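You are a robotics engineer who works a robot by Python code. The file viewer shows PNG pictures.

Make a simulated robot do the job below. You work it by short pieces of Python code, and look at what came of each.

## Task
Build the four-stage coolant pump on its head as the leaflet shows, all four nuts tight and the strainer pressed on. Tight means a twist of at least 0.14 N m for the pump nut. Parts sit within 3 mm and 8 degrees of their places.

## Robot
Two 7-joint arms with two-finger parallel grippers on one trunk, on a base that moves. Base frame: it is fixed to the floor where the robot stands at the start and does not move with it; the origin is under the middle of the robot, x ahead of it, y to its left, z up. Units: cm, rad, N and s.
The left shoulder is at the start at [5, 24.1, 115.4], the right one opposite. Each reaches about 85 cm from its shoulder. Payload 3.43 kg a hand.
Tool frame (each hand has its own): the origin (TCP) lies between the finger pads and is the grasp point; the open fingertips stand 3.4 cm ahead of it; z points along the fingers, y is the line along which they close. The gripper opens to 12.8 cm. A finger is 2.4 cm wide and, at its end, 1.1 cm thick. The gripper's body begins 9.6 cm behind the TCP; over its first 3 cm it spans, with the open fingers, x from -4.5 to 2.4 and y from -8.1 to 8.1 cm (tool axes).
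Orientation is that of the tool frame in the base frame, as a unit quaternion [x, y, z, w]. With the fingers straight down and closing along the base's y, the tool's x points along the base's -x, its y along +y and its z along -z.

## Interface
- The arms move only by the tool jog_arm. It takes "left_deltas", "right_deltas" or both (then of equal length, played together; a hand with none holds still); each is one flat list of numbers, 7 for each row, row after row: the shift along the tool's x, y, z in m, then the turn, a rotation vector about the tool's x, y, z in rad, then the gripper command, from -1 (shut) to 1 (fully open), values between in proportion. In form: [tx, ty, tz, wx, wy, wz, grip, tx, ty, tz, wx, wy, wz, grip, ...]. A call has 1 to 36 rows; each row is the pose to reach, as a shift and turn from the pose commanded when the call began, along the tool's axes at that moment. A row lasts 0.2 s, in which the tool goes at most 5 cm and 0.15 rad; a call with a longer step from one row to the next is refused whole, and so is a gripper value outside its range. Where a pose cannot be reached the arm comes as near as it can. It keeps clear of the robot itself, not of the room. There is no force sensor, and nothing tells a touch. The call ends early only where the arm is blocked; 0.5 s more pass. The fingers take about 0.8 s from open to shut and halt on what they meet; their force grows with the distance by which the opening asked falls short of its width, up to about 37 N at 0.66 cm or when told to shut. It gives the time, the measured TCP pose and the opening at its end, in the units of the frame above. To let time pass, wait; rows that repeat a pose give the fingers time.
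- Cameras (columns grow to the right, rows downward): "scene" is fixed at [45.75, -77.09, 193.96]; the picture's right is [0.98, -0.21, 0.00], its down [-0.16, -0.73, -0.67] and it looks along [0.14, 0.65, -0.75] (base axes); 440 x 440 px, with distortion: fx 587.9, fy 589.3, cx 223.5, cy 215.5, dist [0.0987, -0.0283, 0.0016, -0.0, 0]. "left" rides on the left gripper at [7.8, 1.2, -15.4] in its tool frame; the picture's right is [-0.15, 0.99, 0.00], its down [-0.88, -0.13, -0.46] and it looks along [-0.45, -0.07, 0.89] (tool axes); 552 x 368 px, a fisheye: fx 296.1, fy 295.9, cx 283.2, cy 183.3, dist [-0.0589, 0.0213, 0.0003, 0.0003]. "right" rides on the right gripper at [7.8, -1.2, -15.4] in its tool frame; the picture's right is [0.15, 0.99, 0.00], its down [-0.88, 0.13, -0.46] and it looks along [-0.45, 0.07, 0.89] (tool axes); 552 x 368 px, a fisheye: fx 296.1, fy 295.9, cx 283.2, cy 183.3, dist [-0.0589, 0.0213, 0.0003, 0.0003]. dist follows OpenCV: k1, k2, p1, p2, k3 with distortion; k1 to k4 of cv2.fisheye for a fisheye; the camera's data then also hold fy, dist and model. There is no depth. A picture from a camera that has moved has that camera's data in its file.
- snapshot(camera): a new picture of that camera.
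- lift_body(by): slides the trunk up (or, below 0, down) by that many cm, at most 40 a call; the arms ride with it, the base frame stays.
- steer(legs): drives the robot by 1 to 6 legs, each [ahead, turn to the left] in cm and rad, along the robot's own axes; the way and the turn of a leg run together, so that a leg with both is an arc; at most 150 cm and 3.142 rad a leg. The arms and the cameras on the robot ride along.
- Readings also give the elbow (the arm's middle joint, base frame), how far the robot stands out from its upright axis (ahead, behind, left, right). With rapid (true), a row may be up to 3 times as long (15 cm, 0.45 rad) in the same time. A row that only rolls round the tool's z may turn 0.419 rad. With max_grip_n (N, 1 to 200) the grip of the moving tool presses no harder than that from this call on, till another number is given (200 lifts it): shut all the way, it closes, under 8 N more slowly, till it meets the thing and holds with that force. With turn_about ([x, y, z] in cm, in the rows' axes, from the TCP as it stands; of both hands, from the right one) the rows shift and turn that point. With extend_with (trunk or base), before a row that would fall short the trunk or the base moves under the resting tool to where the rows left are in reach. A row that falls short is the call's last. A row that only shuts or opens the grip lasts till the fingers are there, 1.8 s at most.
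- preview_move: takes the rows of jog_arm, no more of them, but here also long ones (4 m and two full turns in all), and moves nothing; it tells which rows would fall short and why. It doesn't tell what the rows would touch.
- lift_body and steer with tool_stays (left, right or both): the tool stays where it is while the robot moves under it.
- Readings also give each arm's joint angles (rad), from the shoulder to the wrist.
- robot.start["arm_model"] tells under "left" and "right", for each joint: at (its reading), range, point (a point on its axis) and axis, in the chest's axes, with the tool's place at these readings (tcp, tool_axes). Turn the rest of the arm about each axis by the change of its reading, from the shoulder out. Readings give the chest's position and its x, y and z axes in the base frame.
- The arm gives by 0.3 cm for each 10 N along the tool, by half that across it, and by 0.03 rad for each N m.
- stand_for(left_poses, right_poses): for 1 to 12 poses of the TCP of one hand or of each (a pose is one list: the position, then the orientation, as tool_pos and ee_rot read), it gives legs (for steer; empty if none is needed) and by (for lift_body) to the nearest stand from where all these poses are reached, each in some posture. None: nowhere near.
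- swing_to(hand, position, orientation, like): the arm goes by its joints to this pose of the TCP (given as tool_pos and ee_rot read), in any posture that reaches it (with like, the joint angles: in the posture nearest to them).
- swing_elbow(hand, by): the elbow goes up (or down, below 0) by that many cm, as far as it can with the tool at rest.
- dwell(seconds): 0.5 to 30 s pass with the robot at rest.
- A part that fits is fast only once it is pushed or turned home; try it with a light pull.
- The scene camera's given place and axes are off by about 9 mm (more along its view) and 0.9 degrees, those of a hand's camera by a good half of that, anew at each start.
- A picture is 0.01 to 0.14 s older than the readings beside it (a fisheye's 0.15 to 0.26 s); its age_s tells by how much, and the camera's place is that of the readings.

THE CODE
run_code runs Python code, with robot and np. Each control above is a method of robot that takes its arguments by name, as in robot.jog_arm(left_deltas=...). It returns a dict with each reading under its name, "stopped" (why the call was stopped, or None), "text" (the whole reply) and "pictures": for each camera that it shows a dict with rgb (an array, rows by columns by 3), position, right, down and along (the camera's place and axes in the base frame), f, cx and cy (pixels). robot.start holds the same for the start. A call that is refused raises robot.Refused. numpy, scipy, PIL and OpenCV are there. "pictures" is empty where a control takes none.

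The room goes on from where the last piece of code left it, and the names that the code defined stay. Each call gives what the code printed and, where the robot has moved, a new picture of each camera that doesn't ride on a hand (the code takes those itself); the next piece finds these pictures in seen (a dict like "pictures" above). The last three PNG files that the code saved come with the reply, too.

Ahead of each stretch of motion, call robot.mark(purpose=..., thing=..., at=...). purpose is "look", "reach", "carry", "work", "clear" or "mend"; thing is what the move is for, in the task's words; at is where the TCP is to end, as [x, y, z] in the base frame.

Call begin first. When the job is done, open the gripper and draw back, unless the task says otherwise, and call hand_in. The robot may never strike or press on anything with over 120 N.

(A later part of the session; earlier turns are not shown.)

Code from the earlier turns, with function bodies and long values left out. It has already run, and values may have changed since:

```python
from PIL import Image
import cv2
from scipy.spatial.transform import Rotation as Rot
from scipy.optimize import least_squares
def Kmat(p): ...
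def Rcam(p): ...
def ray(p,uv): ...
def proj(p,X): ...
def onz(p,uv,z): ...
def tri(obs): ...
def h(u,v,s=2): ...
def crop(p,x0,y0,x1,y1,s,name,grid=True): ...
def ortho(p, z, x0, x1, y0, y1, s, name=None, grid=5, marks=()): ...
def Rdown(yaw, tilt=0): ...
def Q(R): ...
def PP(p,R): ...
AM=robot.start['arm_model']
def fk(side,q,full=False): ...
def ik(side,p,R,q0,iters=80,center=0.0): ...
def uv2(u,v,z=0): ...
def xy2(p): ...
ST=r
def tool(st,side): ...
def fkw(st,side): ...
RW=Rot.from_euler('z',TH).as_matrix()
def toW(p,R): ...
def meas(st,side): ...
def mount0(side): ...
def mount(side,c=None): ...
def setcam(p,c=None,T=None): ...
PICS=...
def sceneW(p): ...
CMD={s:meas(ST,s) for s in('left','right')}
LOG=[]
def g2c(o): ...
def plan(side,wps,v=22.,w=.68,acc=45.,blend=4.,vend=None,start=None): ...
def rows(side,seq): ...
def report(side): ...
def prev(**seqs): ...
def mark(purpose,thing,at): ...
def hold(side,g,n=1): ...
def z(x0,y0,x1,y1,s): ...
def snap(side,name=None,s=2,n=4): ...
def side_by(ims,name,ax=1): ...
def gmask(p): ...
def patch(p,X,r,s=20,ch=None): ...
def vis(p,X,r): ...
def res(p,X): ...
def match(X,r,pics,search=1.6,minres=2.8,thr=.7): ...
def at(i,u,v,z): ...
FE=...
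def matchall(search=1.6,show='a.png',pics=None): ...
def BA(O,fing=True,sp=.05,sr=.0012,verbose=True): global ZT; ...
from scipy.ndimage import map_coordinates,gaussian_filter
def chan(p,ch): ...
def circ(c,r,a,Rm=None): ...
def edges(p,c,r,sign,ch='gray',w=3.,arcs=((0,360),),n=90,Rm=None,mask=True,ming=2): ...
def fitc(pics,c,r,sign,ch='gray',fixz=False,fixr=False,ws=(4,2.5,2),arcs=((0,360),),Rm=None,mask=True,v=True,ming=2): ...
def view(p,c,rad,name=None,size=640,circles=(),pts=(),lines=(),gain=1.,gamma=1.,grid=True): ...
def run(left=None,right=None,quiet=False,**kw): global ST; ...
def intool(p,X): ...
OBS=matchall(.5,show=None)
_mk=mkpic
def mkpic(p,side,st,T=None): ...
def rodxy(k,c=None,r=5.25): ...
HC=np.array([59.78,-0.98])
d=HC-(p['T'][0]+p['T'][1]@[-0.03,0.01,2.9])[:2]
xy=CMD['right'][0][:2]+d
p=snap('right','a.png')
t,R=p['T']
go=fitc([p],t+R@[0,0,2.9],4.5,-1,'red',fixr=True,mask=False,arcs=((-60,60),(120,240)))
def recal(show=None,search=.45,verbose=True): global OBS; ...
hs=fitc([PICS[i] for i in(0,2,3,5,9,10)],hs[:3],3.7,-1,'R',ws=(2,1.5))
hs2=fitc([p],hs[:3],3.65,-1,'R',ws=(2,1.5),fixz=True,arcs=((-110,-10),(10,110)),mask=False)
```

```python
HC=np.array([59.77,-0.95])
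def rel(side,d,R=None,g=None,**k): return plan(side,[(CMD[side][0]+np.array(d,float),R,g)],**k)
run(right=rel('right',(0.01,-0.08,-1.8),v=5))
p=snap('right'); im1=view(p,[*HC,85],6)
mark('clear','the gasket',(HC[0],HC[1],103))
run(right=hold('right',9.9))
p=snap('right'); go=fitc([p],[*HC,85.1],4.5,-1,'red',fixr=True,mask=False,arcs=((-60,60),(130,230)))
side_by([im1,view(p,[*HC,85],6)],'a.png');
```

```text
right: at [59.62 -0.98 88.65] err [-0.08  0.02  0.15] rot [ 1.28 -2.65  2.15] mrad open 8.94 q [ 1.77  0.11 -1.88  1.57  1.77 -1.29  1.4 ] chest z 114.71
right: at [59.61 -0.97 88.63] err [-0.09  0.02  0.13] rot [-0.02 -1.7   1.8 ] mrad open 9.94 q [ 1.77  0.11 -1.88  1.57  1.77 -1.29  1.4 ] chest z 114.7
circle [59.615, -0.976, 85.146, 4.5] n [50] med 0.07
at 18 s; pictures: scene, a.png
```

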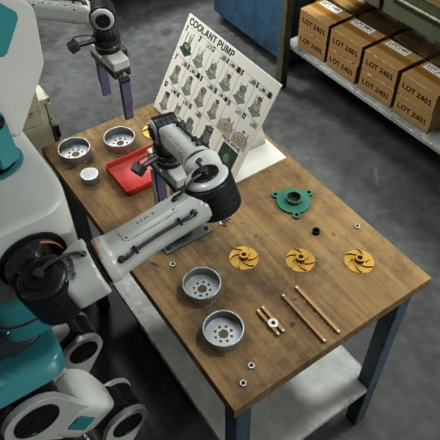

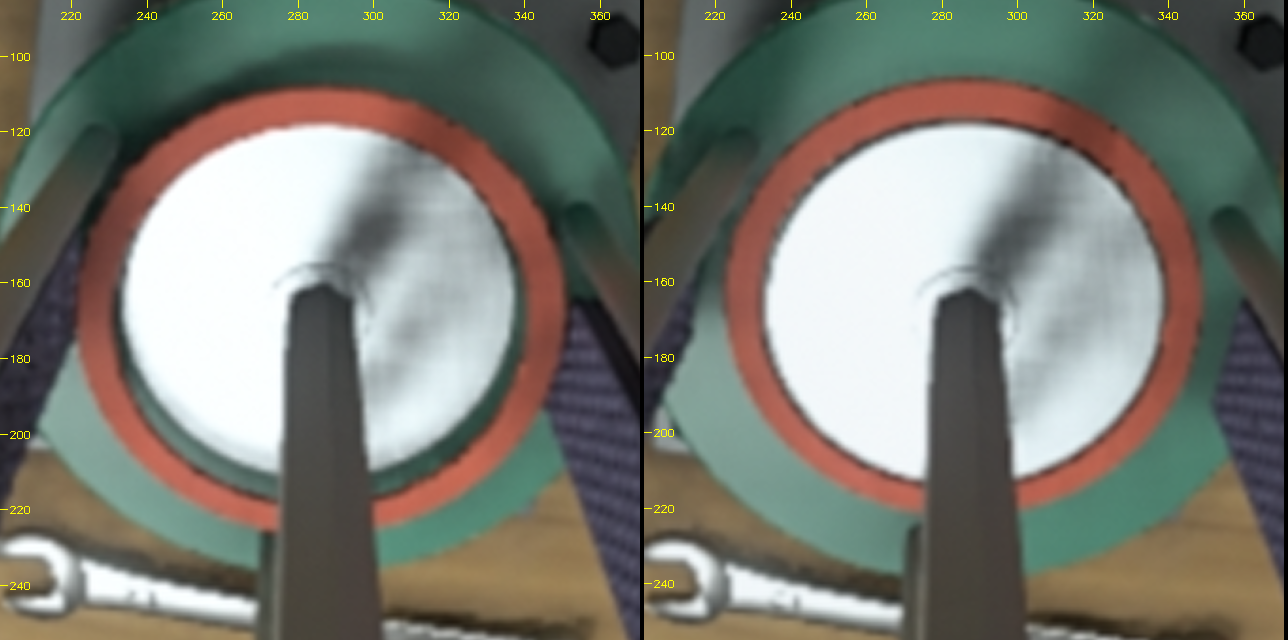

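```python
def fuse(side,st=None):
    st=ST if st is None else st
    m,R=meas(st,side); E=[meas(s,side)[0]-c[0] for sd,c,s in LOG[EPOCH:] if sd==side]
    off=np.sum(E,0)/(len(E)+1.) if E else np.zeros(3)
    return .4*m+.6*(CMD[side][0]+off),R,off
EPOCH=0
def snap(side,name=None,s=2,n=4):
    ps=[robot.snapshot(camera=side)['pictures'][side] for i in range(n)]
    p=dict(ps[-1]); p['rgb']=np.round(np.mean([a['rgb'].astype(float) for a in (ps[1:] if n>2 else ps)],0)).astype(np.uint8)
    if side=='scene': q=sceneW(p)
    else:
        t,R,off=fuse(side); m=meas(ST,side)[0]
        q=mkpic(p,side,ST,(t if np.linalg.norm(t-m)<.25 else m,R)); q['cmd']=(CMD[side][0].copy(),CMD[side][1].copy()); q['id']=len(PICS); PICS.append(q)
    if name: Image.fromarray(cv2.resize(p['rgb'],None,fx=s,fy=s,interpolation=cv2.INTER_CUBIC)).save(name)
    return q
off=fuse('right')[2]; print(off)
for q in PICS[6:]:
    if q['side']=='right': q['T0']=(.4*q['T0'][0]+.6*(q['cmd'][0]+off),q['T0'][1])
recal()
# unwrap the shaft: lateral offset against height
def shaftstrip(p,z0,z1,c=None):
    c=HC if c is None else c
    e=np.r_[c,0]-p['position']; e[2]=0; e/=np.linalg.norm(e); l=np.array([-e[1],e[0],0])
    zs=np.linspace(z1,z0,200); ls=np.arange(-.9,.901,.01); X=np.r_[c,0]-e*.3+ls[None,:,None]*l+zs[:,None,None]*np.array([0,0,1.])
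    uv=proj(p,X.reshape(-1,3)).reshape(200,-1,2).astype(np.float32); return cv2.remap(p['rgb'],uv[...,0],uv[...,1],cv2.INTER_CUBIC),ls,np.degrees(np.arctan2(-e[1],-e[0]))
import matplotlib; matplotlib.use('Agg'); import matplotlib.pyplot as plt
fig,ax=plt.subplots(2,3,figsize=(15,8))
for k,i in enumerate((10,11,12)):
    im,ls,an=shaftstrip(PICS[i],85,97); ax[0,k].imshow(np.clip(im*2.,0,255).astype(np.uint8),extent=[-.9,.9,85,97],aspect='auto'); ax[0,k].set_title(f'{an:.1f}')
    for a,b in((20,60),(60,100),(140,185)): ax[1,k].plot(ls,im[a:b].mean((0,2)))
    ax[1,k].set_ylim(50,130); ax[1,k].grid()
plt.savefig('a.png',dpi=90); plt.close()
side_by([view(PICS[10],FE['c1'][0]+[0,0,1.5],6,gain=1.3),view(PICS[6],FE['c2'][0]+[0,0,1.5],6,gain=1.3)],'b.png')
side_by([view(PICS[i],FE[n][0],2,gain=2,gamma=.7,size=420) for i,n in((4,'sp3'),(5,'sp1'),(2,'sp2'))],'c.png');
```

```text
[-0.01  0.07  0.02]
cal [ 0.68  0.73 -0.86 -2.22  6.72  4.86  0.6  -0.25 -0.1   2.1   2.93 -4.4 ]
sd  [0.06 0.05 0.08 1.55 1.81 1.2  0.05 0.04 0.09 0.99 1.38 1.04]
ZT,fing [80.08  3.38  1.18  0.13] [0.08 0.06 0.02 0.03] med res 0.06573726375255262 fing [ 0.18 -0.12 -0.17 -0.26 -0.72  0.44 -0.32 -0.59  0.26 -0.23 -0.42  0.27 -0.17  0.8 ]
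0 [ 0.04  0.   -0.01 -0.61 -0.59  0.24] | 1 [ 0.06  0.06 -0.01  1.35 -1.26  1.28] | 2 [ 0.01  0.02  0.02  0.31 -0.12 -0.1 ] | 3 [-0.03  0.06  0.03  1.56  0.28 -0.43] | 4 [-0.05 -0.02 -0.01 -0.19  0.7  -0.55] | 5 [-0.02  0.05 -0.01  0.4   0.39  0.36] | 6 [-0.02  0.03  0.    0.34  0.06  0.78] | 7 [-0.   -0.05 -0.03 -0.14 -0.19 -0.48] | 8 [ 0.   -0.03 -0.03 -0.18 -0.04 -0.57] | 9 [-0.02 -0.08 -0.06 -2.31  0.71 -0.69] | 10 [-0.   -0.04 -0.05  0.2   0.09 -0.22] | 11 [ 0.01  0.01  0.18 -0.88 -0.21  0.03] | 12 [ 0.02 -0.01 -0.01 -0.09 -0.2   0.65] | 
Traceback (most recent call last):
  File "code24", line 27, in <module>
    import matplotlib; matplotlib.use('Agg'); import matplotlib.pyplot as plt
    ^^^^^^^^^^^^^^^^^
ModuleNotFoundError: No module named 'matplotlib'
at 18 s; pictures: none, as the robot has not moved
```

```python
def stripview(p,z0,z1):
    im,ls,an=shaftstrip(p,z0,z1); o=cv2.resize(np.clip(im*2.,0,255).astype(np.uint8),None,fx=3,fy=3,interpolation=cv2.INTER_CUBIC)
    for l in np.arange(-.8,.81,.2):
        x=int((l+.9)*300+1.5); cv2.line(o,(x,0),(x,10),(255,255,0),1); cv2.putText(o,f'{l:.1f}',(x-12,24),0,.4,(255,255,0),1)
    for z in range(int(z0)+1,int(z1)+1): y=int((z1-z)/(z1-z0)*600); cv2.putText(o,f'-{z}',(0,y+4),0,.4,(255,0,0),1)
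    cv2.putText(o,f'{an:.1f}',(450,580),0,.6,(255,0,0),1); return o
side_by([stripview(PICS[i],84.5,97.5) for i in(10,11,12)],'a.png')
for i in(10,11,12):
    im,ls,an=shaftstrip(PICS[i],85,97)
    for a,b in((35,65),(65,100),(140,185)):
        v=gaussian_filter(im[a:b].astype(float).mean((0,2)),1.5); g=np.gradient(v); ag=abs(g)
        print(i,round(an,1),[(round(ls[j],2),round(g[j],1)) for j in range(1,len(g)-1) if ag[j]>.25 and ag[j]>=ag[j-1] and ag[j]>ag[j+1] and abs(ls[j])<.75].__repr__().replace('np.float64',''))
side_by([view(PICS[10],FE['c1'][0]+[0,0,1.5],6,gain=1.3),view(PICS[6],FE['c2'][0]+[0,0,1.5],6,gain=1.3)],'b.png')
side_by([view(PICS[i],FE[n][0],2,gain=2,gamma=.7,size=420) for i,n in((4,'sp3'),(5,'sp1'),(2,'sp2'))],'c.png');
```

```text
10 -170.7 [((-0.72), (-2.1)), ((-0.58), (1.8)), ((-0.47), (-3.6)), ((0.2), (-0.4)), ((0.58), (-0.3)), ((0.71), (4.2))]
10 -170.7 [((-0.72), (-0.5)), ((-0.52), (-5.3)), ((0.19), (-0.5)), ((0.71), (5.2))]
10 -170.7 [((-0.56), (-11.4)), ((-0.37), (0.4)), ((0.17), (-0.8)), ((0.5), (-0.4)), ((0.68), (9.3))]
11 -170.5 [((-0.75), (-4.2)), ((-0.57), (3.4)), ((-0.47), (-4.0)), ((0.58), (-0.3)), ((0.72), (4.6))]
11 -170.5 [((-0.6), (1.6)), ((-0.48), (-3.5)), ((0.7), (3.4))]
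11 -170.5 [((-0.58), (-11.1)), ((-0.37), (0.4)), ((0.16), (-0.9)), ((0.48), (-0.7)), ((0.65), (9.8))]
12 -170.4 [((-0.74), (-4.0)), ((-0.57), (3.2)), ((-0.47), (-3.8)), ((0.59), (-0.3)), ((0.71), (4.3))]
12 -170.4 [((-0.75), (-2.3)), ((-0.59), (0.9)), ((-0.49), (-2.8)), ((0.7), (4.4))]
12 -170.4 [((-0.54), (-10.6)), ((-0.37), (0.6)), ((0.16), (-0.7)), ((0.5), (-0.6)), ((0.68), (9.9))]
at 18 s; pictures: a.png, b.png, c.png
```

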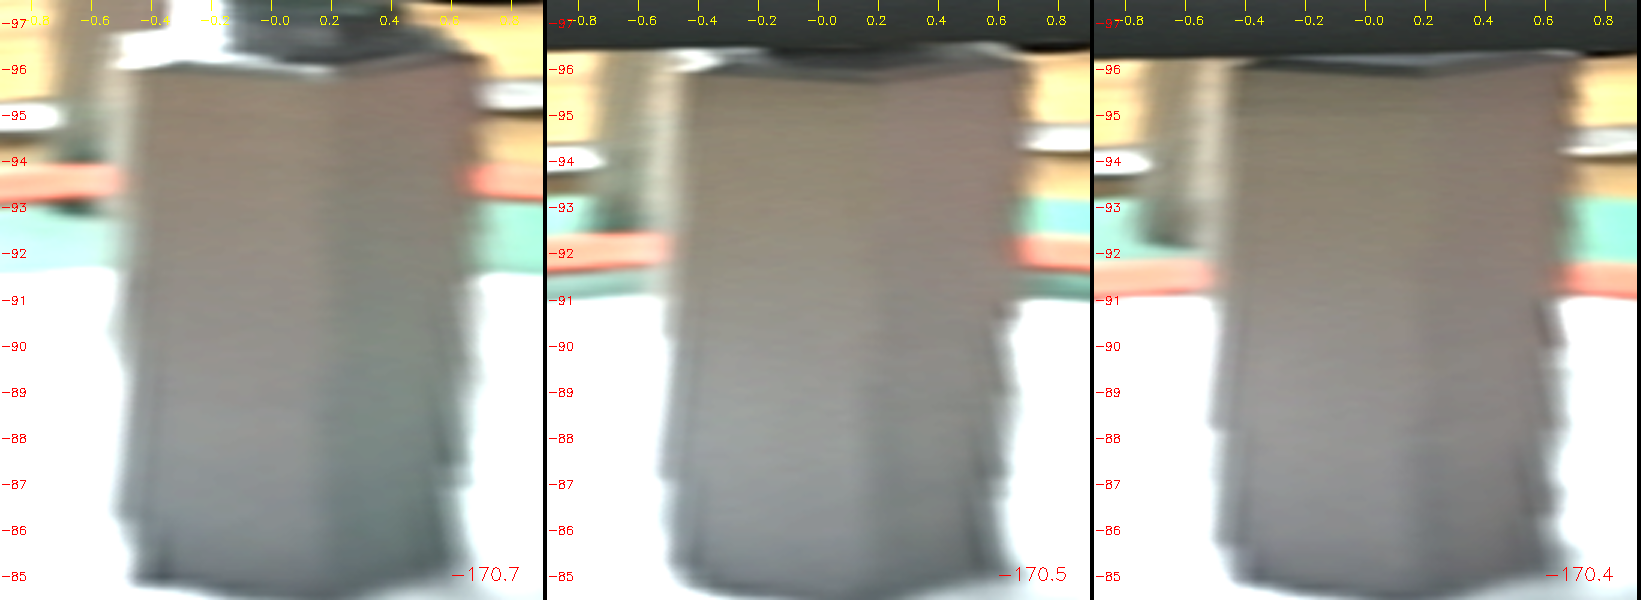

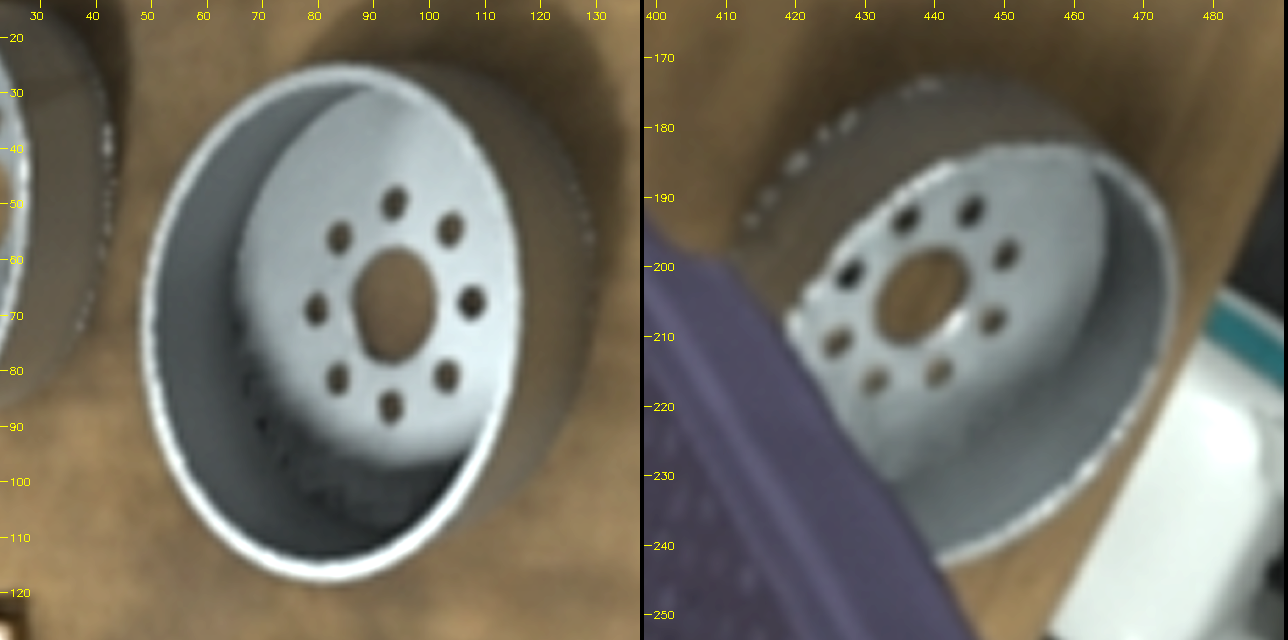

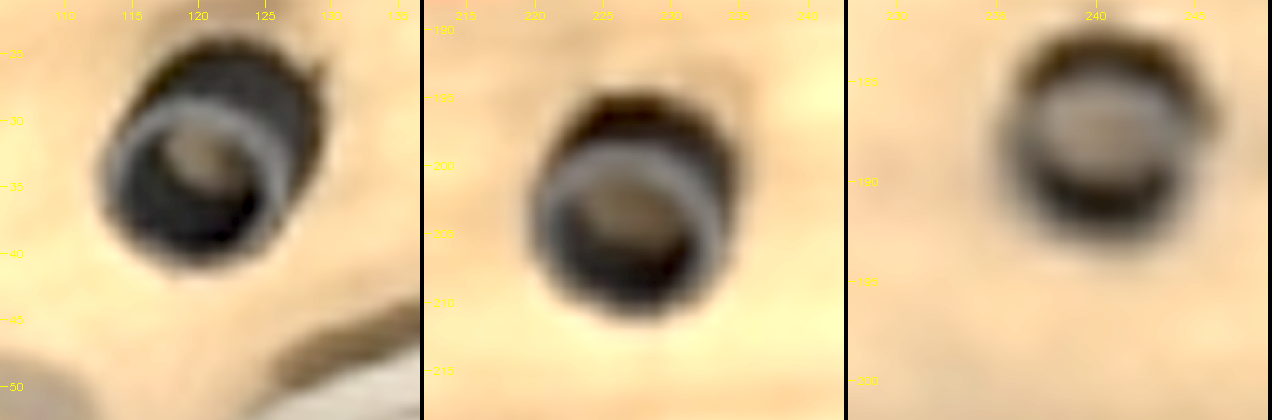

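```python
cr=fitc([PICS[i] for i in(0,2,5)],[63.7,35.69,82.95],4.5,-1,'blue',ws=(2,1.5))
i2=tri([(PICS[6],h(437,450)),(PICS[9],h(227,409)),(PICS[10],h(146,500))]); print(i2)
c=CMD['right'][0]
sr=plan('right',[((c[0],c[1],101.6),None,9.9,16),((c[0],c[1],104.5),None,9.9),((68,-15,104),None,7),((i2[0][0],i2[0][1],93),None,4.5)],blend=3)
sl_=plan('left',[((cr[0],cr[1],89),None,10.6),((cr[0],cr[1],84.4),None,10.4,10)])
prev(left=sl_,right=sr)
mark('reach','the first chamber (left hand); an impeller (right hand)',(cr[0],cr[1],84.4))
run(left=sl_,right=sr)
pl=snap('left','a.png');pr=snap('right','b.png')
c2_=fitc([pl],cr[:3],4.5,-1,'blue',ws=(2,1.5),fixr=True,mask=False,arcs=((-60,60),(120,240))); print(intool(pl,c2_))
```

```text
circle [63.678, 35.746, 82.973, 4.507] n [90, 90, 90] med 0.18
(array([ 78.5 , -27.78,  81.47]), [array([ 1. , -0.6]), array([-0.3, -0.3]), array([0.6, 1.4])])
every row is in reach
left: at [63.66 35.76 84.44] err [-0.01  0.01  0.04] rot [ 0.2  -1.05 -1.93] mrad open 10.47 q [-1.01  2.22  0.53  1.63  1.92 -1.    0.43] chest z 114.66
right: at [ 78.39 -27.87  92.94] err [-0.1  -0.09 -0.06] rot [2.05 2.48 1.63] mrad open 6.36 q [ 1.71  0.45 -1.82  0.92  1.79 -1.5   0.45] chest z 114.66
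circle [63.72, 35.624, 82.845, 4.5] n [60] med 0.08
[-0.04 -0.13  1.58]
at 23 s; pictures: scene, a.png, b.png
```

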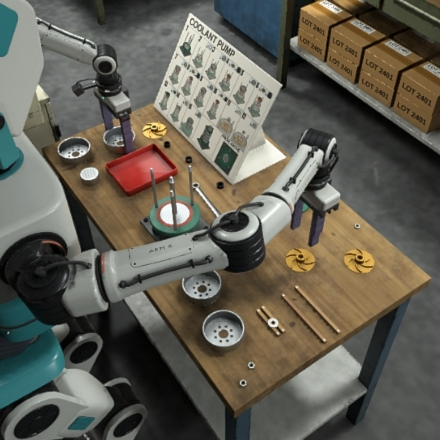

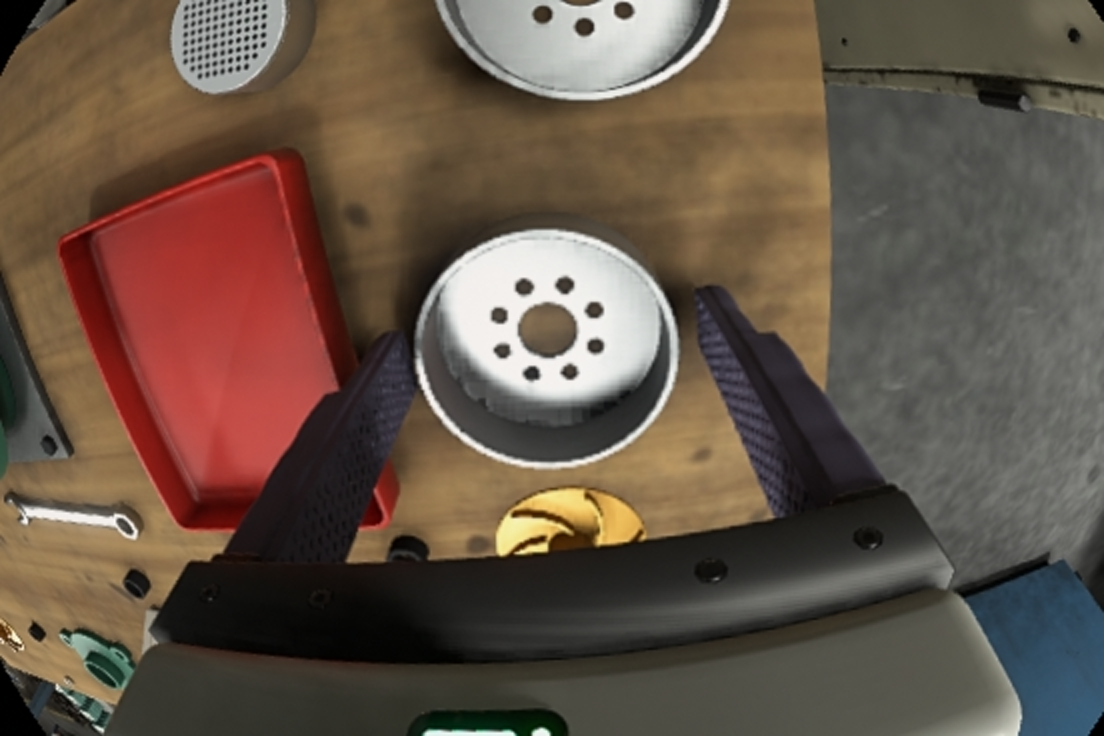

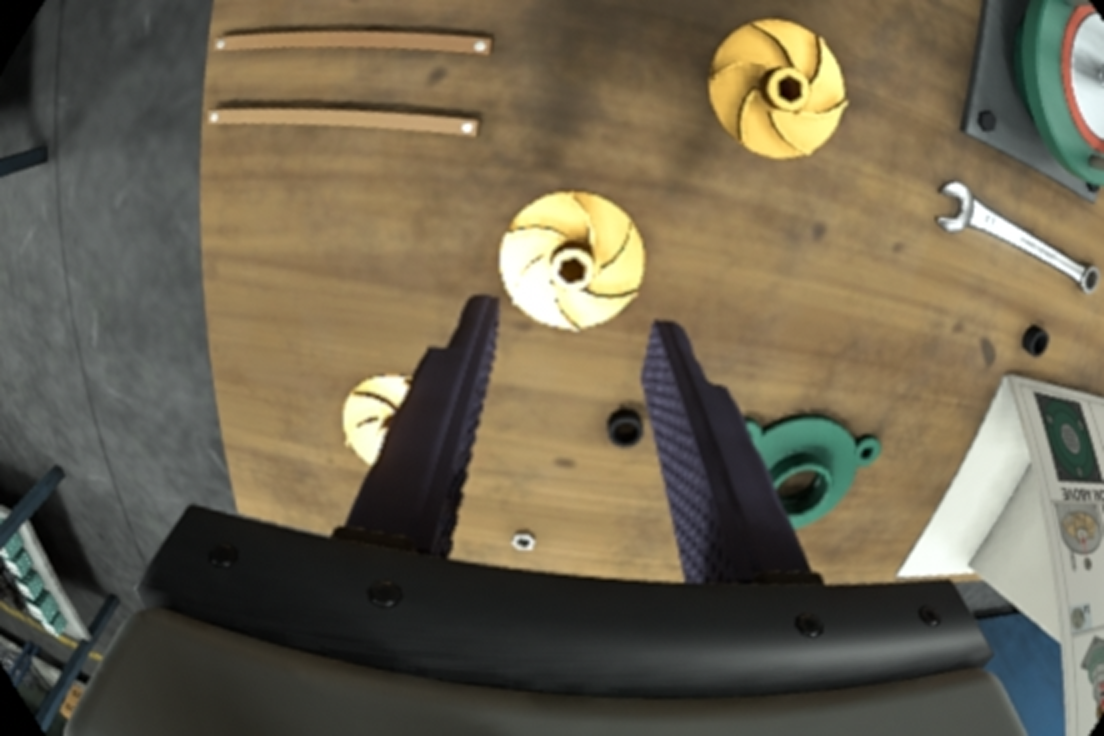

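```python
run(left=hold('left',0),max_grip_n=20)
print(ST['right_opening'])
pl=snap('left')
def chamber_in(p,z=1.55):
    t,R=p['T']; Rm=R@np.diag([-1,1,-1])
    rim=fitc([p],t+R@[0,0,z],4.5,-1,'blue',ws=(3,1.5),fixr=True,mask=False,arcs=((-60,60),(120,240)),Rm=Rm,v=False)
    print('rim in tool',intool(p,rim)); return rim
rim=chamber_in(pl)
hole=fitc([pl],[rim[0],rim[1],rim[2]-2.6],1.05,1,'blue',fixz=True,mask=False,ws=(3,1.5)); print(intool(pl,hole))
if 8.5<ST['left_opening']<9.3:
    c=CMD['left'][0]
    mark('carry','the first chamber',(*HC,103.8))
    run(left=plan('left',[((c[0],c[1],93),None,None),((61,13,104.5),None,None),((*HC,103.8),None,None)]))
    pl=snap('left','a.png'); rim=chamber_in(pl)
```

```text
left: at [63.7  35.71 84.47] err [ 0.03 -0.03  0.07] rot [-0.31 -1.85 -2.25] mrad open 8.96 q [-1.01  2.22  0.53  1.63  1.92 -1.    0.43] chest z 114.66
4.55
rim in tool [-0.03  0.01  1.59]
circle [63.745, 35.749, 80.257, 1.12] n [90] med 0.1
[-0.04  0.02  4.19]
EXTRA ['left hand out of reach, approached as far as the arm can: row 11 (row 11: joint 1, 2 at its end (1 is at the shoulder); short by 3.3 cm and 0.0 rad)']
left: at [ 60.66   9.44 104.17] err [ 0.89 10.39  0.37] rot [-0.73 -0.42 -1.05] mrad open 8.96 q [-1.16  2.56  1.46  1.75  1.93 -1.63  1.16] chest z 114.74
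rim in tool [-0.05  0.02  1.6 ]
at 27 s; pictures: scene, a.png
```

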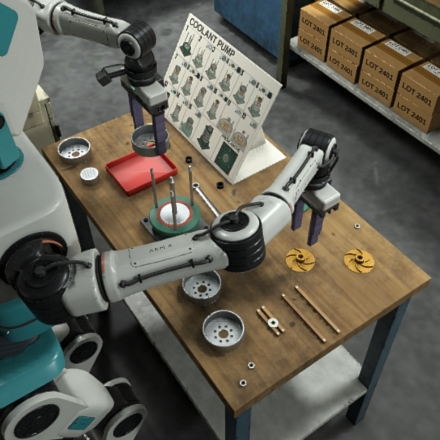

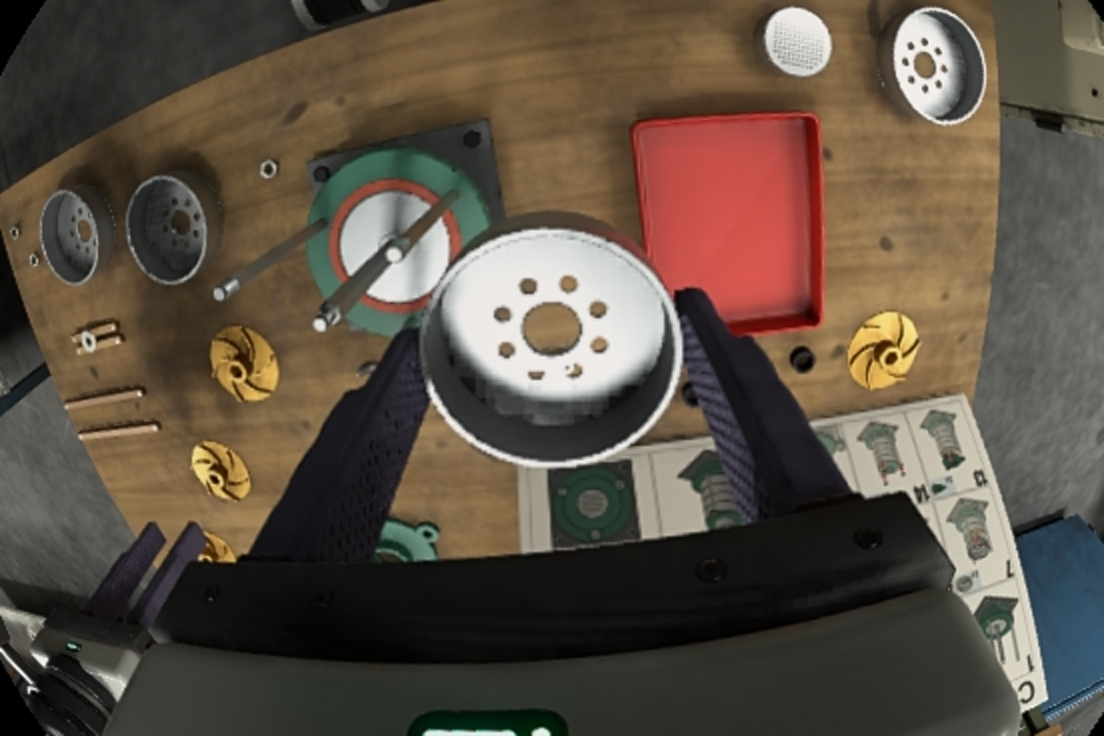

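```python
CMD['left']=meas(ST,'left')
def chest(p,R):
    C=np.array(ST['chest axes']).T
    return C.T@(RW@np.array(p,float)-np.array(ST['chest position'])),C.T@RW@R
def unchest(p,R):
    C=np.array(ST['chest axes']).T
    return RW.T@(C@p+np.array(ST['chest position'])),RW.T@C@R
q0=np.array(ST['left_joint angles'])
print(robot.preview_move(left_deltas=rows('left',[(np.array([*HC,103.8]),Rdown(0),0)]))['text'])
sols=[]
rng=np.random.default_rng(0); lo,hi=np.array(AM['left']['range']).T
for k in range(150):
    q,e1,e2=ik('left',*chest((*HC,108),Rdown(0)),rng.uniform(lo,hi))
    if e1<.02 and e2<.002: sols.append(q)
def swingsim(qa,qb,side='left'):
    out=[]
    for t in np.linspace(0,1,11):
        p,R=unchest(*fk(side,qa+(qb-qa)*t)); out.append(np.r_[p,np.degrees(np.arccos(-R[2,2]))])
    return np.array(out)
res_=[]
for q in sols:
    o=swingsim(q0,q); res_.append((np.linalg.norm(o[:,:3]-np.linspace(o[0,:3],o[-1,:3],11),axis=1).max(),o[:,2].min(),o[:,3].max(),q))
res_.sort(key=lambda a:a[0])
for a in res_[::3][:25]: print(np.round(a[:3],1),a[3],'elbow',unchest(fk('left',a[3],True)[2][3],np.eye(3))[0])
```

```text
left hand would fall short: row 1 (row 1: joint 1, 2 at its end (1 is at the shoulder); short by 10.4 cm and 0.0 rad; another posture of the arm reaches the last pose; with extend_with the robot looks for a place from which the rows are in reach)
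code28:19: RuntimeWarning: invalid value encountered in arccos
  p,R=unchest(*fk(side,qa+(qb-qa)*t)); out.append(np.r_[p,np.degrees(np.arccos(-R[2,2]))])
[ 34.4 103.2   nan] [ 2.35  0.18 -2.05  1.54  2.36 -1.38  1.08] elbow [ 44.56  24.65 135.78]
[ 36.  102.7   nan] [ 2.23  0.23 -1.88  1.54  2.22 -1.48  1.17] elbow [ 46.6   26.04 133.01]
[40.2 98.5  nan] [ 1.78  0.24 -1.3   1.54  1.77 -1.9   1.36] elbow [ 51.82  26.29 121.64]
[40.7 97.8  nan] [ 1.72  0.22 -1.21  1.54  1.71 -1.96  1.37] elbow [ 52.29  25.7  119.84]
[40.9 97.7  nan] [ 1.7   0.21 -1.19  1.54  1.69 -1.98  1.37] elbow [ 52.38  25.53 119.41]
[41.  97.6  nan] [ 1.69  0.21 -1.18  1.54  1.68 -1.99  1.37] elbow [ 52.44  25.42 119.14]
[41.  97.5  nan] [ 1.69  0.21 -1.17  1.54  1.68 -1.99  1.37] elbow [ 52.46  25.38 119.06]
[41.1 97.4  nan] [ 1.68  0.21 -1.16  1.54  1.67 -2.01  1.37] elbow [ 52.52  25.26 118.76]
[ 52.2 104.2   nan] [ 2.65 -0.06 -2.48  1.54 -0.27  1.18 -2.42] elbow [ 38.07  17.52 141.15]
[ 55.7 104.2   nan] [ 2.4   0.16 -2.11  1.54 -0.71  1.35 -2.1 ] elbow [ 43.68  23.9  136.8 ]
[ 56.5 104.2   nan] [ 1.69  0.21 -1.18  1.54 -1.46  1.99 -1.77] elbow [ 52.43  25.44 119.21]
[ 56.5 104.2   nan] [ 1.73  0.23 -1.23  1.54 -1.42  1.95 -1.78] elbow [ 52.18  25.85 120.3 ]
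[ 56.5 104.2   nan] [ 1.76  0.24 -1.27  1.54 -1.39  1.92 -1.78] elbow [ 51.97  26.12 121.12]
[ 56.6 104.2   nan] [ 1.82  0.25 -1.35  1.54 -1.33  1.86 -1.8 ] elbow [ 51.51  26.55 122.71]
[ 56.8 104.2   nan] [ 2.02  0.27 -1.61  1.54 -1.14  1.67 -1.86] elbow [ 49.5   27.05 127.82]
at 27 s; pictures: scene
```

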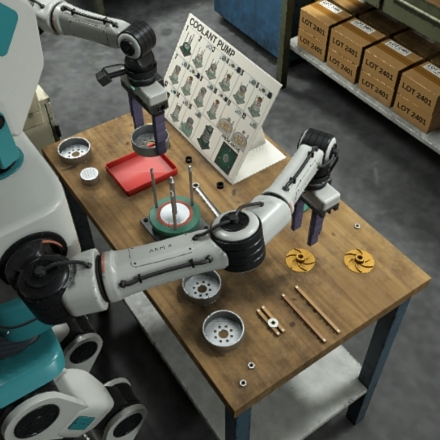

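```python
def swingsim(qa,qb,side='left',n=13):
    out=[]
    for t in np.linspace(0,1,n):
        p,R=unchest(*fk(side,qa+(qb-qa)*t)); out.append(np.r_[p,np.degrees(np.arccos(np.clip(-R[2,2],-1,1)))])
    return np.array(out)
def devline(o):
    a,b=o[0,:3],o[-1,:3]; d=b-a; t=np.clip((o[:,:3]-a)@d/(d@d),0,1); return np.linalg.norm(o[:,:3]-a-t[:,None]*d,axis=1).max()
out=[]
for tg in [(56,22,108),(54,28,108),(52,34,108),(48,30,108),(48,38,108),(58,34,108),(58,42,108)]:
    for s in ([2.3,.6,-2.1,1.7,2.2,-1.4,.6],[2.0,.8,-1.8,1.7,2.,-1.6,.6],[2.5,.5,-2.4,1.7,2.4,-1.4,.6]):
        q,e1,e2=ik('left',*chest(tg,Rdown(0)),s)
        if e1<.02:
            o=swingsim(q0,q); print(tg,q,'dev %.1f zmin %.1f tilt %.0f umax %.0f vmax %.0f'%(devline(o),o[:,2].min(),o[:,3].max(),o[:,0].max(),o[:,1].max()))
```

```text
(56, 22, 108) [ 2.55  0.87 -2.22  1.93  2.16 -1.54  0.85] dev 20.2 zmin 103.5 tilt 31 umax 62 vmax 42
(56, 22, 108) [ 2.21  0.97 -1.8   1.93  2.02 -1.73  0.96] dev 21.3 zmin 103.8 tilt 23 umax 62 vmax 43
(56, 22, 108) [ 2.75  0.73 -2.51  1.93  2.31 -1.37  0.72] dev 18.8 zmin 103.2 tilt 38 umax 62 vmax 41
(54, 28, 108) [ 2.63  1.07 -2.27  1.98  2.08 -1.65  0.76] dev 16.5 zmin 103.5 tilt 24 umax 62 vmax 44
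(54, 28, 108) [ 2.25  1.16 -1.81  1.98  1.98 -1.82  0.84] dev 16.7 zmin 104.2 tilt 18 umax 62 vmax 44
(54, 28, 108) [ 2.84  0.94 -2.57  1.98  2.19 -1.51  0.66] dev 15.0 zmin 102.9 tilt 30 umax 62 vmax 43
(52, 34, 108) [ 2.72  1.27 -2.31  1.98  1.99 -1.8   0.64] dev 13.7 zmin 103.7 tilt 19 umax 62 vmax 47
(52, 34, 108) [ 2.29  1.33 -1.81  1.98  1.92 -1.93  0.69] dev 13.6 zmin 104.2 tilt 19 umax 62 vmax 47
(52, 34, 108) [ 2.92  1.19 -2.56  1.98  2.05 -1.71  0.59] dev 13.1 zmin 103.0 tilt 22 umax 62 vmax 47
(48, 30, 108) [ 2.78  1.28 -2.28  2.16  2.08 -1.8   0.82] dev 15.0 zmin 104.2 tilt 18 umax 62 vmax 44
(48, 30, 108) [ 2.33  1.34 -1.78  2.16  2.03 -1.91  0.88] dev 14.3 zmin 104.2 tilt 19 umax 62 vmax 44
(48, 30, 108) [ 2.97  1.22 -2.51  2.16  2.11 -1.72  0.77] dev 14.6 zmin 104.2 tilt 22 umax 62 vmax 44
(48, 38, 108) [ 2.84  1.48 -2.3   2.04  1.91 -2.    0.59] dev 12.9 zmin 104.2 tilt 24 umax 62 vmax 49
(48, 38, 108) [ 2.81  1.48 -2.27  2.04  1.91 -2.01  0.59] dev 12.9 zmin 104.2 tilt 24 umax 62 vmax 49
(48, 38, 108) [ 2.96  1.47 -2.43  2.04  1.92 -1.99  0.59] dev 13.1 zmin 104.2 tilt 24 umax 62 vmax 49
(58, 34, 108) [ 2.57  1.09 -2.3   1.76  2.01 -1.69  0.53] dev 14.9 zmin 101.8 tilt 22 umax 63 vmax 48
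(58, 34, 108) [ 2.22  1.18 -1.83  1.76  1.88 -1.86  0.6 ] dev 16.0 zmin 103.2 tilt 17 umax 63 vmax 48
(58, 34, 108) [ 2.75  0.99 -2.56  1.76  2.11 -1.57  0.47] dev 13.7 zmin 100.7 tilt 28 umax 63 vmax 47
(58, 42, 108) [ 2.6   1.21 -2.33  1.62  1.9  -1.78  0.31] dev 12.7 zmin 101.2 tilt 18 umax 63 vmax 52
(58, 42, 108) [ 2.23  1.27 -1.85  1.62  1.78 -1.92  0.35] dev 13.6 zmin 103.3 tilt 19 umax 63 vmax 52
(58, 42, 108) [ 2.75  1.14 -2.56  1.62  1.98 -1.7   0.28] dev 11.5 zmin 100.2 tilt 22 umax 63 vmax 51
at 27 s; pictures: none, as the robot has not moved
```

```python
def swing(side,p,R,like):
    global ST,EPOCH
    r=robot.swing_to(hand=side,position=[float(x) for x in RW@np.array(p,float)],orientation=Q(RW@R),like=[float(x) for x in like]); ST=r
    CMD[side]=(np.array(p,float),R); print(r['stopped'],[l for l in r['text'].split('\n') if not l.startswith(('left_','right_','trunk travel','robot x','stands out','chest '))]); report(side)
    LOG[:]=[l for l in LOG if l[0]!=side]
mark('mend','the first chamber (change the arm posture so that it reaches the head)',(54,28,108))
try:
    swing('left',(54,28,108),Rdown(0),[2.3,1.15,-1.87,1.98,2.0,-1.8,0.83])
    sq=plan('left',[((58,8,105),None,None),((*HC,103.8),None,None)])
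    prev(left=sq+plan('left',[((*HC,88.5),None,None)],start=sq[-1]))
except robot.Refused as e: print('refused',e)
```

```text
refused it found no way there; nothing moved
at 27 s; pictures: scene
```

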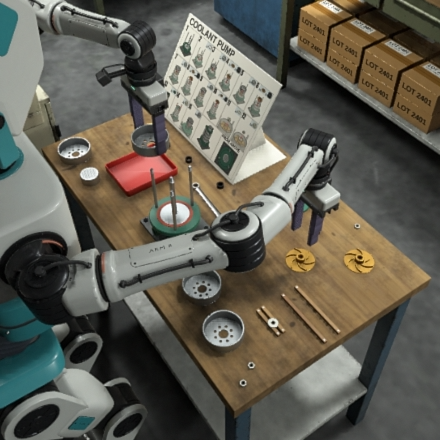

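```python
ok=False
for tg,s in [((52,34,108),[2.29,1.33,-1.81,1.98,1.92,-1.93,.69]),((52,34,108),[2.72,1.27,-2.31,1.98,1.99,-1.8,.64]),((56,40,106),[2.4,1.3,-2.0,1.7,1.85,-1.85,.4]),((52,42,104),[2.4,1.45,-2.0,1.8,1.85,-1.85,.4])]:
    q,e1,e2=ik('left',*chest(tg,Rdown(0)),s); o=swingsim(q0,q); print(tg,q,e1,'dev %.1f zmin %.1f tilt %.0f'%(devline(o),o[:,2].min(),o[:,3].max()))
    try:
        mark('mend','the first chamber (change the arm posture so that it reaches the head)',tg)
        swing('left',tg,Rdown(0),q); ok=True; break
    except robot.Refused as e: print('refused',e)
if ok:
    sq=plan('left',[((58,8,105),None,None),((*HC,103.8),None,None)])
    prev(left=sq+plan('left',[((*HC,88.5),None,None)],start=sq[-1]))
```

```text
(52, 34, 108) [ 2.29  1.33 -1.81  1.98  1.92 -1.93  0.69] 0.0007467763668396809 dev 13.6 zmin 104.2 tilt 19
None ['t: 34.4']
left: at [ 52.03  34.02 107.99] err [ 0.03  0.02 -0.01] rot [-3.12 -3.63  3.92] mrad open 8.97 q [ 2.15  1.37 -1.72  2.02  1.87 -1.9   0.7 ] chest z 117.08
every row is in reach
at 34 s; pictures: scene
```

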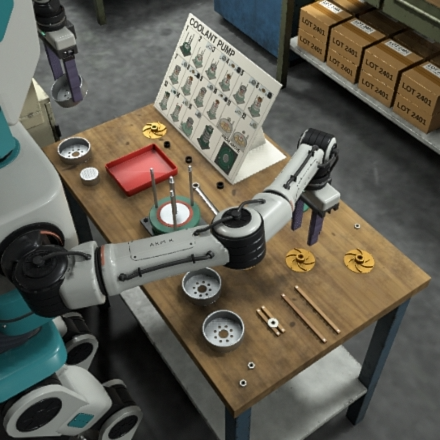

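```python
def go_(left=None,right=None,**kw):
    seqs={s:list(q) for s,q in(('left',left),('right',right)) if q}; N=max(len(q) for q in seqs.values())
    idx=np.unique(np.round(np.linspace(0,N-1,min(N,36))).astype(int))
    t=robot.preview_move(**{s+'_deltas':rows(s,[q[min(i,len(q)-1)] for i in idx]) for s,q in seqs.items()})['text']
    if 'every row is in reach' not in t: raise RuntimeError('preview: '+t)
    ok=run(left,right,**kw)
    if not ok: raise RuntimeError('stopped')
    for s in seqs:
        if np.linalg.norm(meas(ST,s)[0]-CMD[s][0])>.6: raise RuntimeError('off pose '+s)
report('right')
mark('carry','the first chamber',(*HC,103.8))
go_(left=sq)
pl=snap('left','a.png'); rim=chamber_in(pl)
t,R=pl['T']; hole=fitc([pl],rim[:3]+R@[0,0,2.6],1.1,1,'blue',fixz=True,mask=False,ws=(3,1.5)); print(intool(pl,hole))
recal()
view(pl,[*HC,98],3,'b.png',circles=[[*HC,97.5,.3]]);
```

```text
right: at [ 78.44 -27.79  92.96] err [-0.06 -0.02 -0.04] rot [-0.61 -1.04  3.34] mrad open 4.55 q [ 1.66  0.45 -1.79  0.93  1.74 -1.47  0.46] chest z 117.08
left: at [ 59.76  -0.98 103.71] err [-0.01 -0.03 -0.09] rot [-2.9  -3.41  4.06] mrad open 8.97 q [ 1.94  0.29 -1.7   1.64  1.93 -1.52  1.32] chest z 117.11
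rim in tool [-0.01  0.04  1.36]
circle [59.964, -0.905, 99.773, 1.083] n [48] med 0.23
[-0.19  0.08  3.97]
cal [ 0.63  0.75 -0.79 -1.77  6.7   4.94  0.53 -0.24 -0.1   1.92  3.98 -3.68]
sd  [0.05 0.04 0.08 1.01 1.43 0.93 0.05 0.03 0.08 0.84 1.28 0.86]
ZT,fing [80.11  3.35  1.17  0.11] [0.08 0.06 0.02 0.03] med res 0.08025725405829576 fing [ 0.16 -0.41 -0.18 -0.67 -0.89  0.02 -0.59 -0.48 -0.03 -0.22 -0.51  0.36 -0.26  0.81]
0 [ 0.04  0.   -0.01 -0.37 -0.53  0.1 ] | 1 [ 0.07  0.06 -0.    1.67 -1.57  1.12] | 2 [ 0.    0.01  0.02  0.08 -0.03 -0.13] | 3 [-0.03  0.06  0.01  1.44  0.17 -0.43] | 4 [-0.08 -0.03 -0.02 -0.13  1.08 -0.93] | 5 [-0.03  0.03  0.    0.05  0.47  0.33] | 6 [-0.04  0.04 -0.01  0.41  0.03  0.84] | 7 [-0.03 -0.05 -0.04 -0.17 -0.15 -0.39] | 8 [-0.02 -0.03 -0.04 -0.21  0.01 -0.54] | 9 [-0.02 -0.08 -0.06 -2.6   1.16 -0.53] | 10 [ 0.   -0.05 -0.04  0.06  0.01 -0.93] | 11 [ 0.   -0.    0.18 -0.87 -0.02  0.17] | 12 [ 0.01 -0.02  0.01  0.2  -0.13  0.69] | 13 [-0.    0.05  0.01  0.03  0.08  0.18] | 14 [ 0.09 -0.01  0.05 -0.2  -0.41  0.38] | 15 [ 0.   -0.02 -0.03  0.09 -0.12 -0.22] | 16 [ 0.01  0.03  0.02 -0.19 -0.49 -0.22] | 17 [ 0.02  0.03 -0.04  0.74 -0.15  0.82] |
at 37 s; pictures: scene, a.png, b.png
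```

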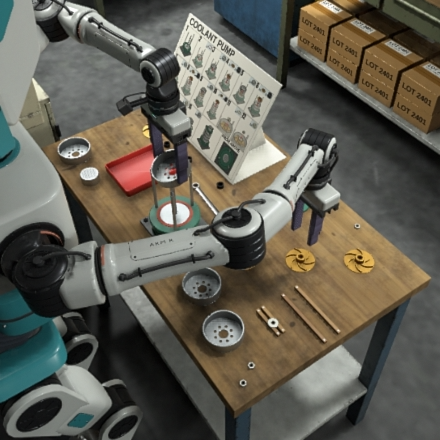

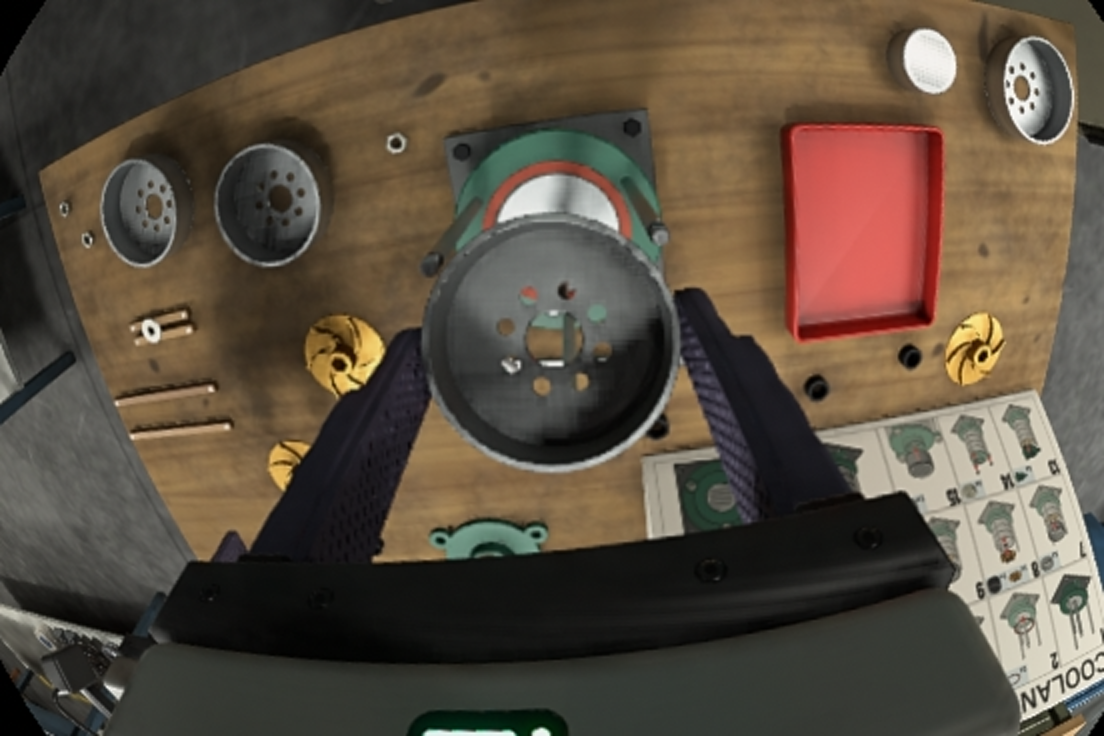

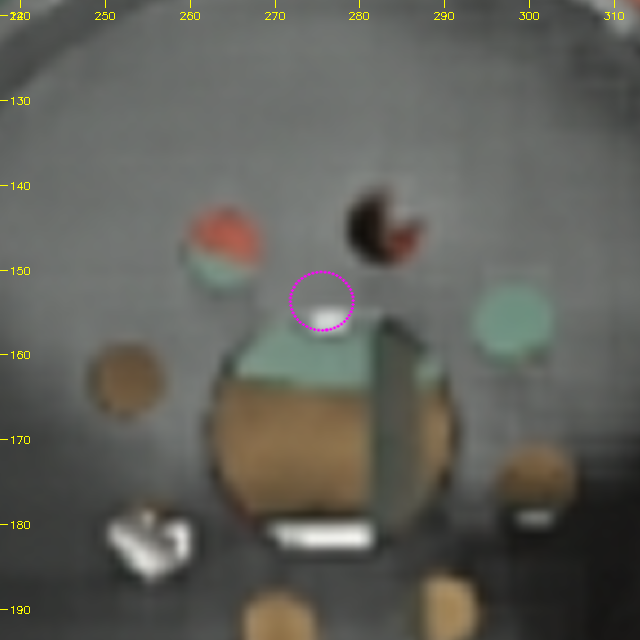

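```python
def fitbody(p,c0,rings,rv0=(0,0),ws=(6,4,2.5,1.5),fixtilt=False,Rb=None,fixz=False):
    """rings: (dz,r,sign,ch,arcs); body origin c, axis tilted by rotvec (rx,ry) from Rb (default upright)"""
    Rb=np.eye(3) if Rb is None else Rb
    x=np.r_[c0,rv0].astype(float); free=[0,1]+([] if fixz else [2])+([] if fixtilt else [3,4])
    RM=lambda x:Rot.from_rotvec([x[3],x[4],0]).as_matrix()@Rb
    for w in ws:
        E=[edges(p,x[:3]+RM(x)[:,2]*dz,r,sg,ch,w,arcs,Rm=RM(x),mask=False,ming=1.5) for dz,r,sg,ch,arcs in rings]
        def f(y):
            xx=x.copy(); xx[free]=y; M=RM(xx)
            return np.concatenate([((proj(p,circ(xx[:3]+M[:,2]*g[0],g[1],e[:,0],M))-e[:,1:3])*e[:,3:]).sum(1) for g,e in zip(rings,E) if len(e)])
        s=least_squares(f,x[free],loss='cauchy',f_scale=.3); x[free]=s.x
    M=RM(x); print('body',x[:3],'tilt deg',np.degrees(x[3:]),'n',[len(e) for e in E],'med %.2f'%np.median(abs(s.fun)),'| in tool',intool(p,x))
    return x,[[*(x[:3]+M[:,2]*g[0]),g[1],M] for g in rings]
ALL=((0,360),)
for i,rv in((16,0),(17,-.2)):
    q=PICS[i]; t,R=q['T']
    x,cs=fitbody(q,t+R@[0,0,1.58],[(0,4.38,2,'blue',ALL),(-2.6,1.1,0,'br',ALL)],rv0=(0,rv))
    view(q,x[:3],6,'ab'[i-16]+'.png',circles=cs,size=800)
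```

```text
body [ 60.78   9.49 102.48] tilt deg [-0.1  0. ] n [90, 90] med 0.19 | in tool [-0.1   0.03  1.71]
body [ 59.65  -0.88 101.54] tilt deg [ -2.45 -17.3 ] n [85, 72] med 0.20 | in tool [0.14 0.07 2.16]
at 37 s; pictures: a.png, b.png
```

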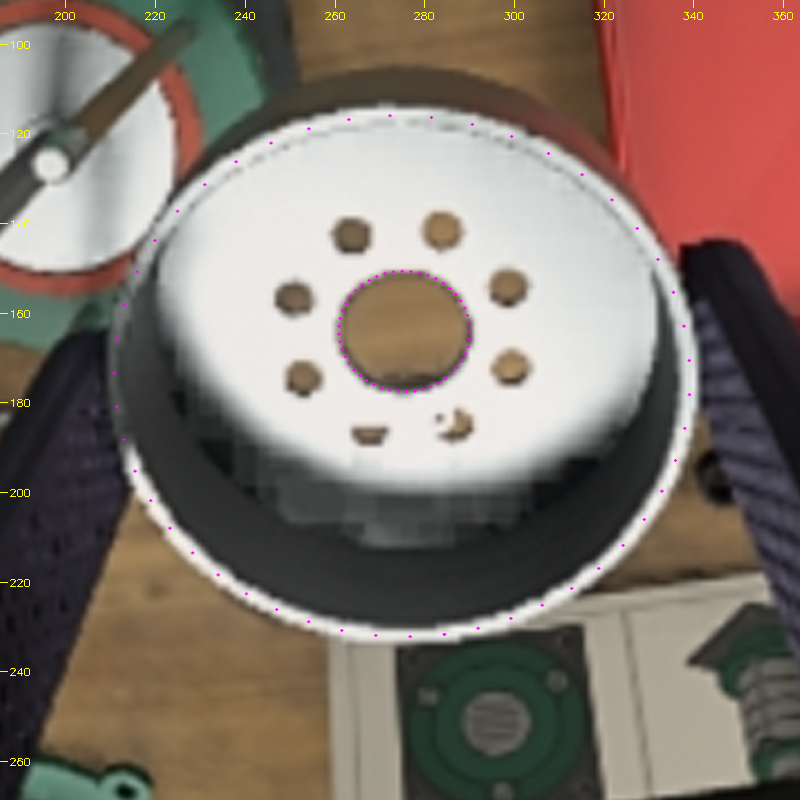

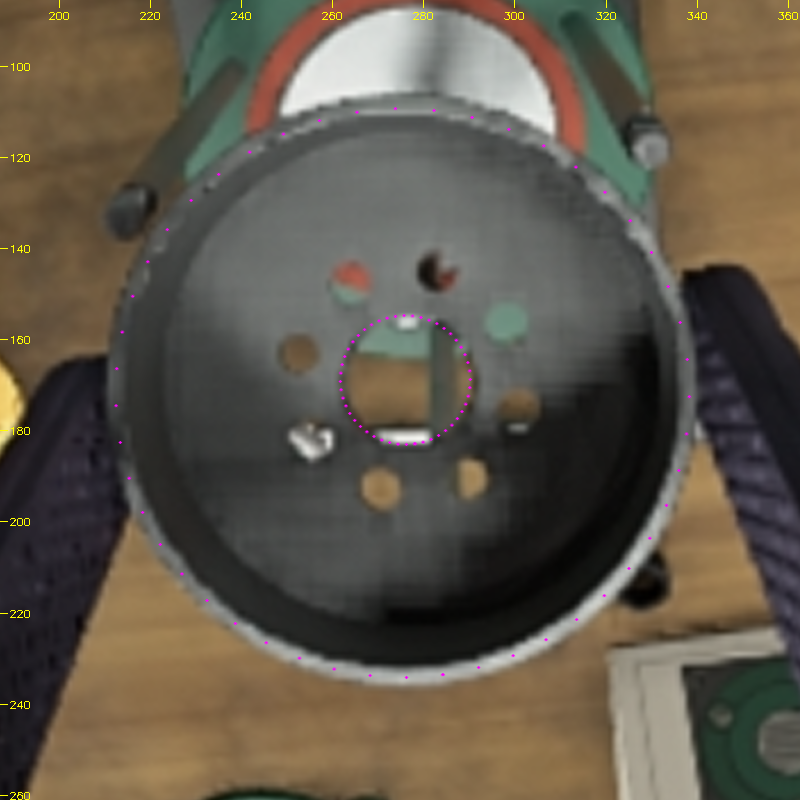

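```python
def carry_to(side,p,Xobj,Xtgt,dR=np.eye(3)):
    """commanded pose that brings the held point Xobj (as seen in picture p) to Xtgt with extra world rotation dR"""
    t,R=p['T']; tn=np.array(Xtgt)+dR@(t-np.array(Xobj[:3]))
    return CMD[side][0]+(tn-t),dR@CMD[side][1]
M=cs[0][4]; holec=np.array(cs[1][:3]); print(holec)
tp,tR=carry_to('left',PICS[17],holec,[*HC,99.2],Rot.from_rotvec([0,np.radians(17),0]).as_matrix()); print(tp)
mark('mend','the first chamber (level it)',tp)
go_(left=plan('left',[(tp,tR,0)],v=8,w=.35),max_grip_n=35)
pl=snap('left','a.png')
CH=[(0,4.38,2,'blue',ALL),(-2.6,1.1,0,'br',ALL)]
x,cs=fitbody(pl,[*HC,101.8],CH)
view(pl,x[:3],6,'b.png',circles=cs+[[*HC,97.5,.3]],size=800);
```

```text
[60.42 -0.99 99.06]
[ 60.5   -0.91 103.92]
left: at [ 60.57  -0.86 103.93] err [0.06 0.05 0.01] rot [-0.04 -0.25  0.58] mrad open 8.97 q [ 1.85  0.19 -1.69  1.29  2.12 -1.72  1.11] chest z 117.09
body [ 59.64  -0.86 101.95] tilt deg [ 0.05 -4.59] n [83, 74] med 0.14 | in tool [0.28 0.03 2.14]
at 39 s; pictures: scene, a.png, b.png
```

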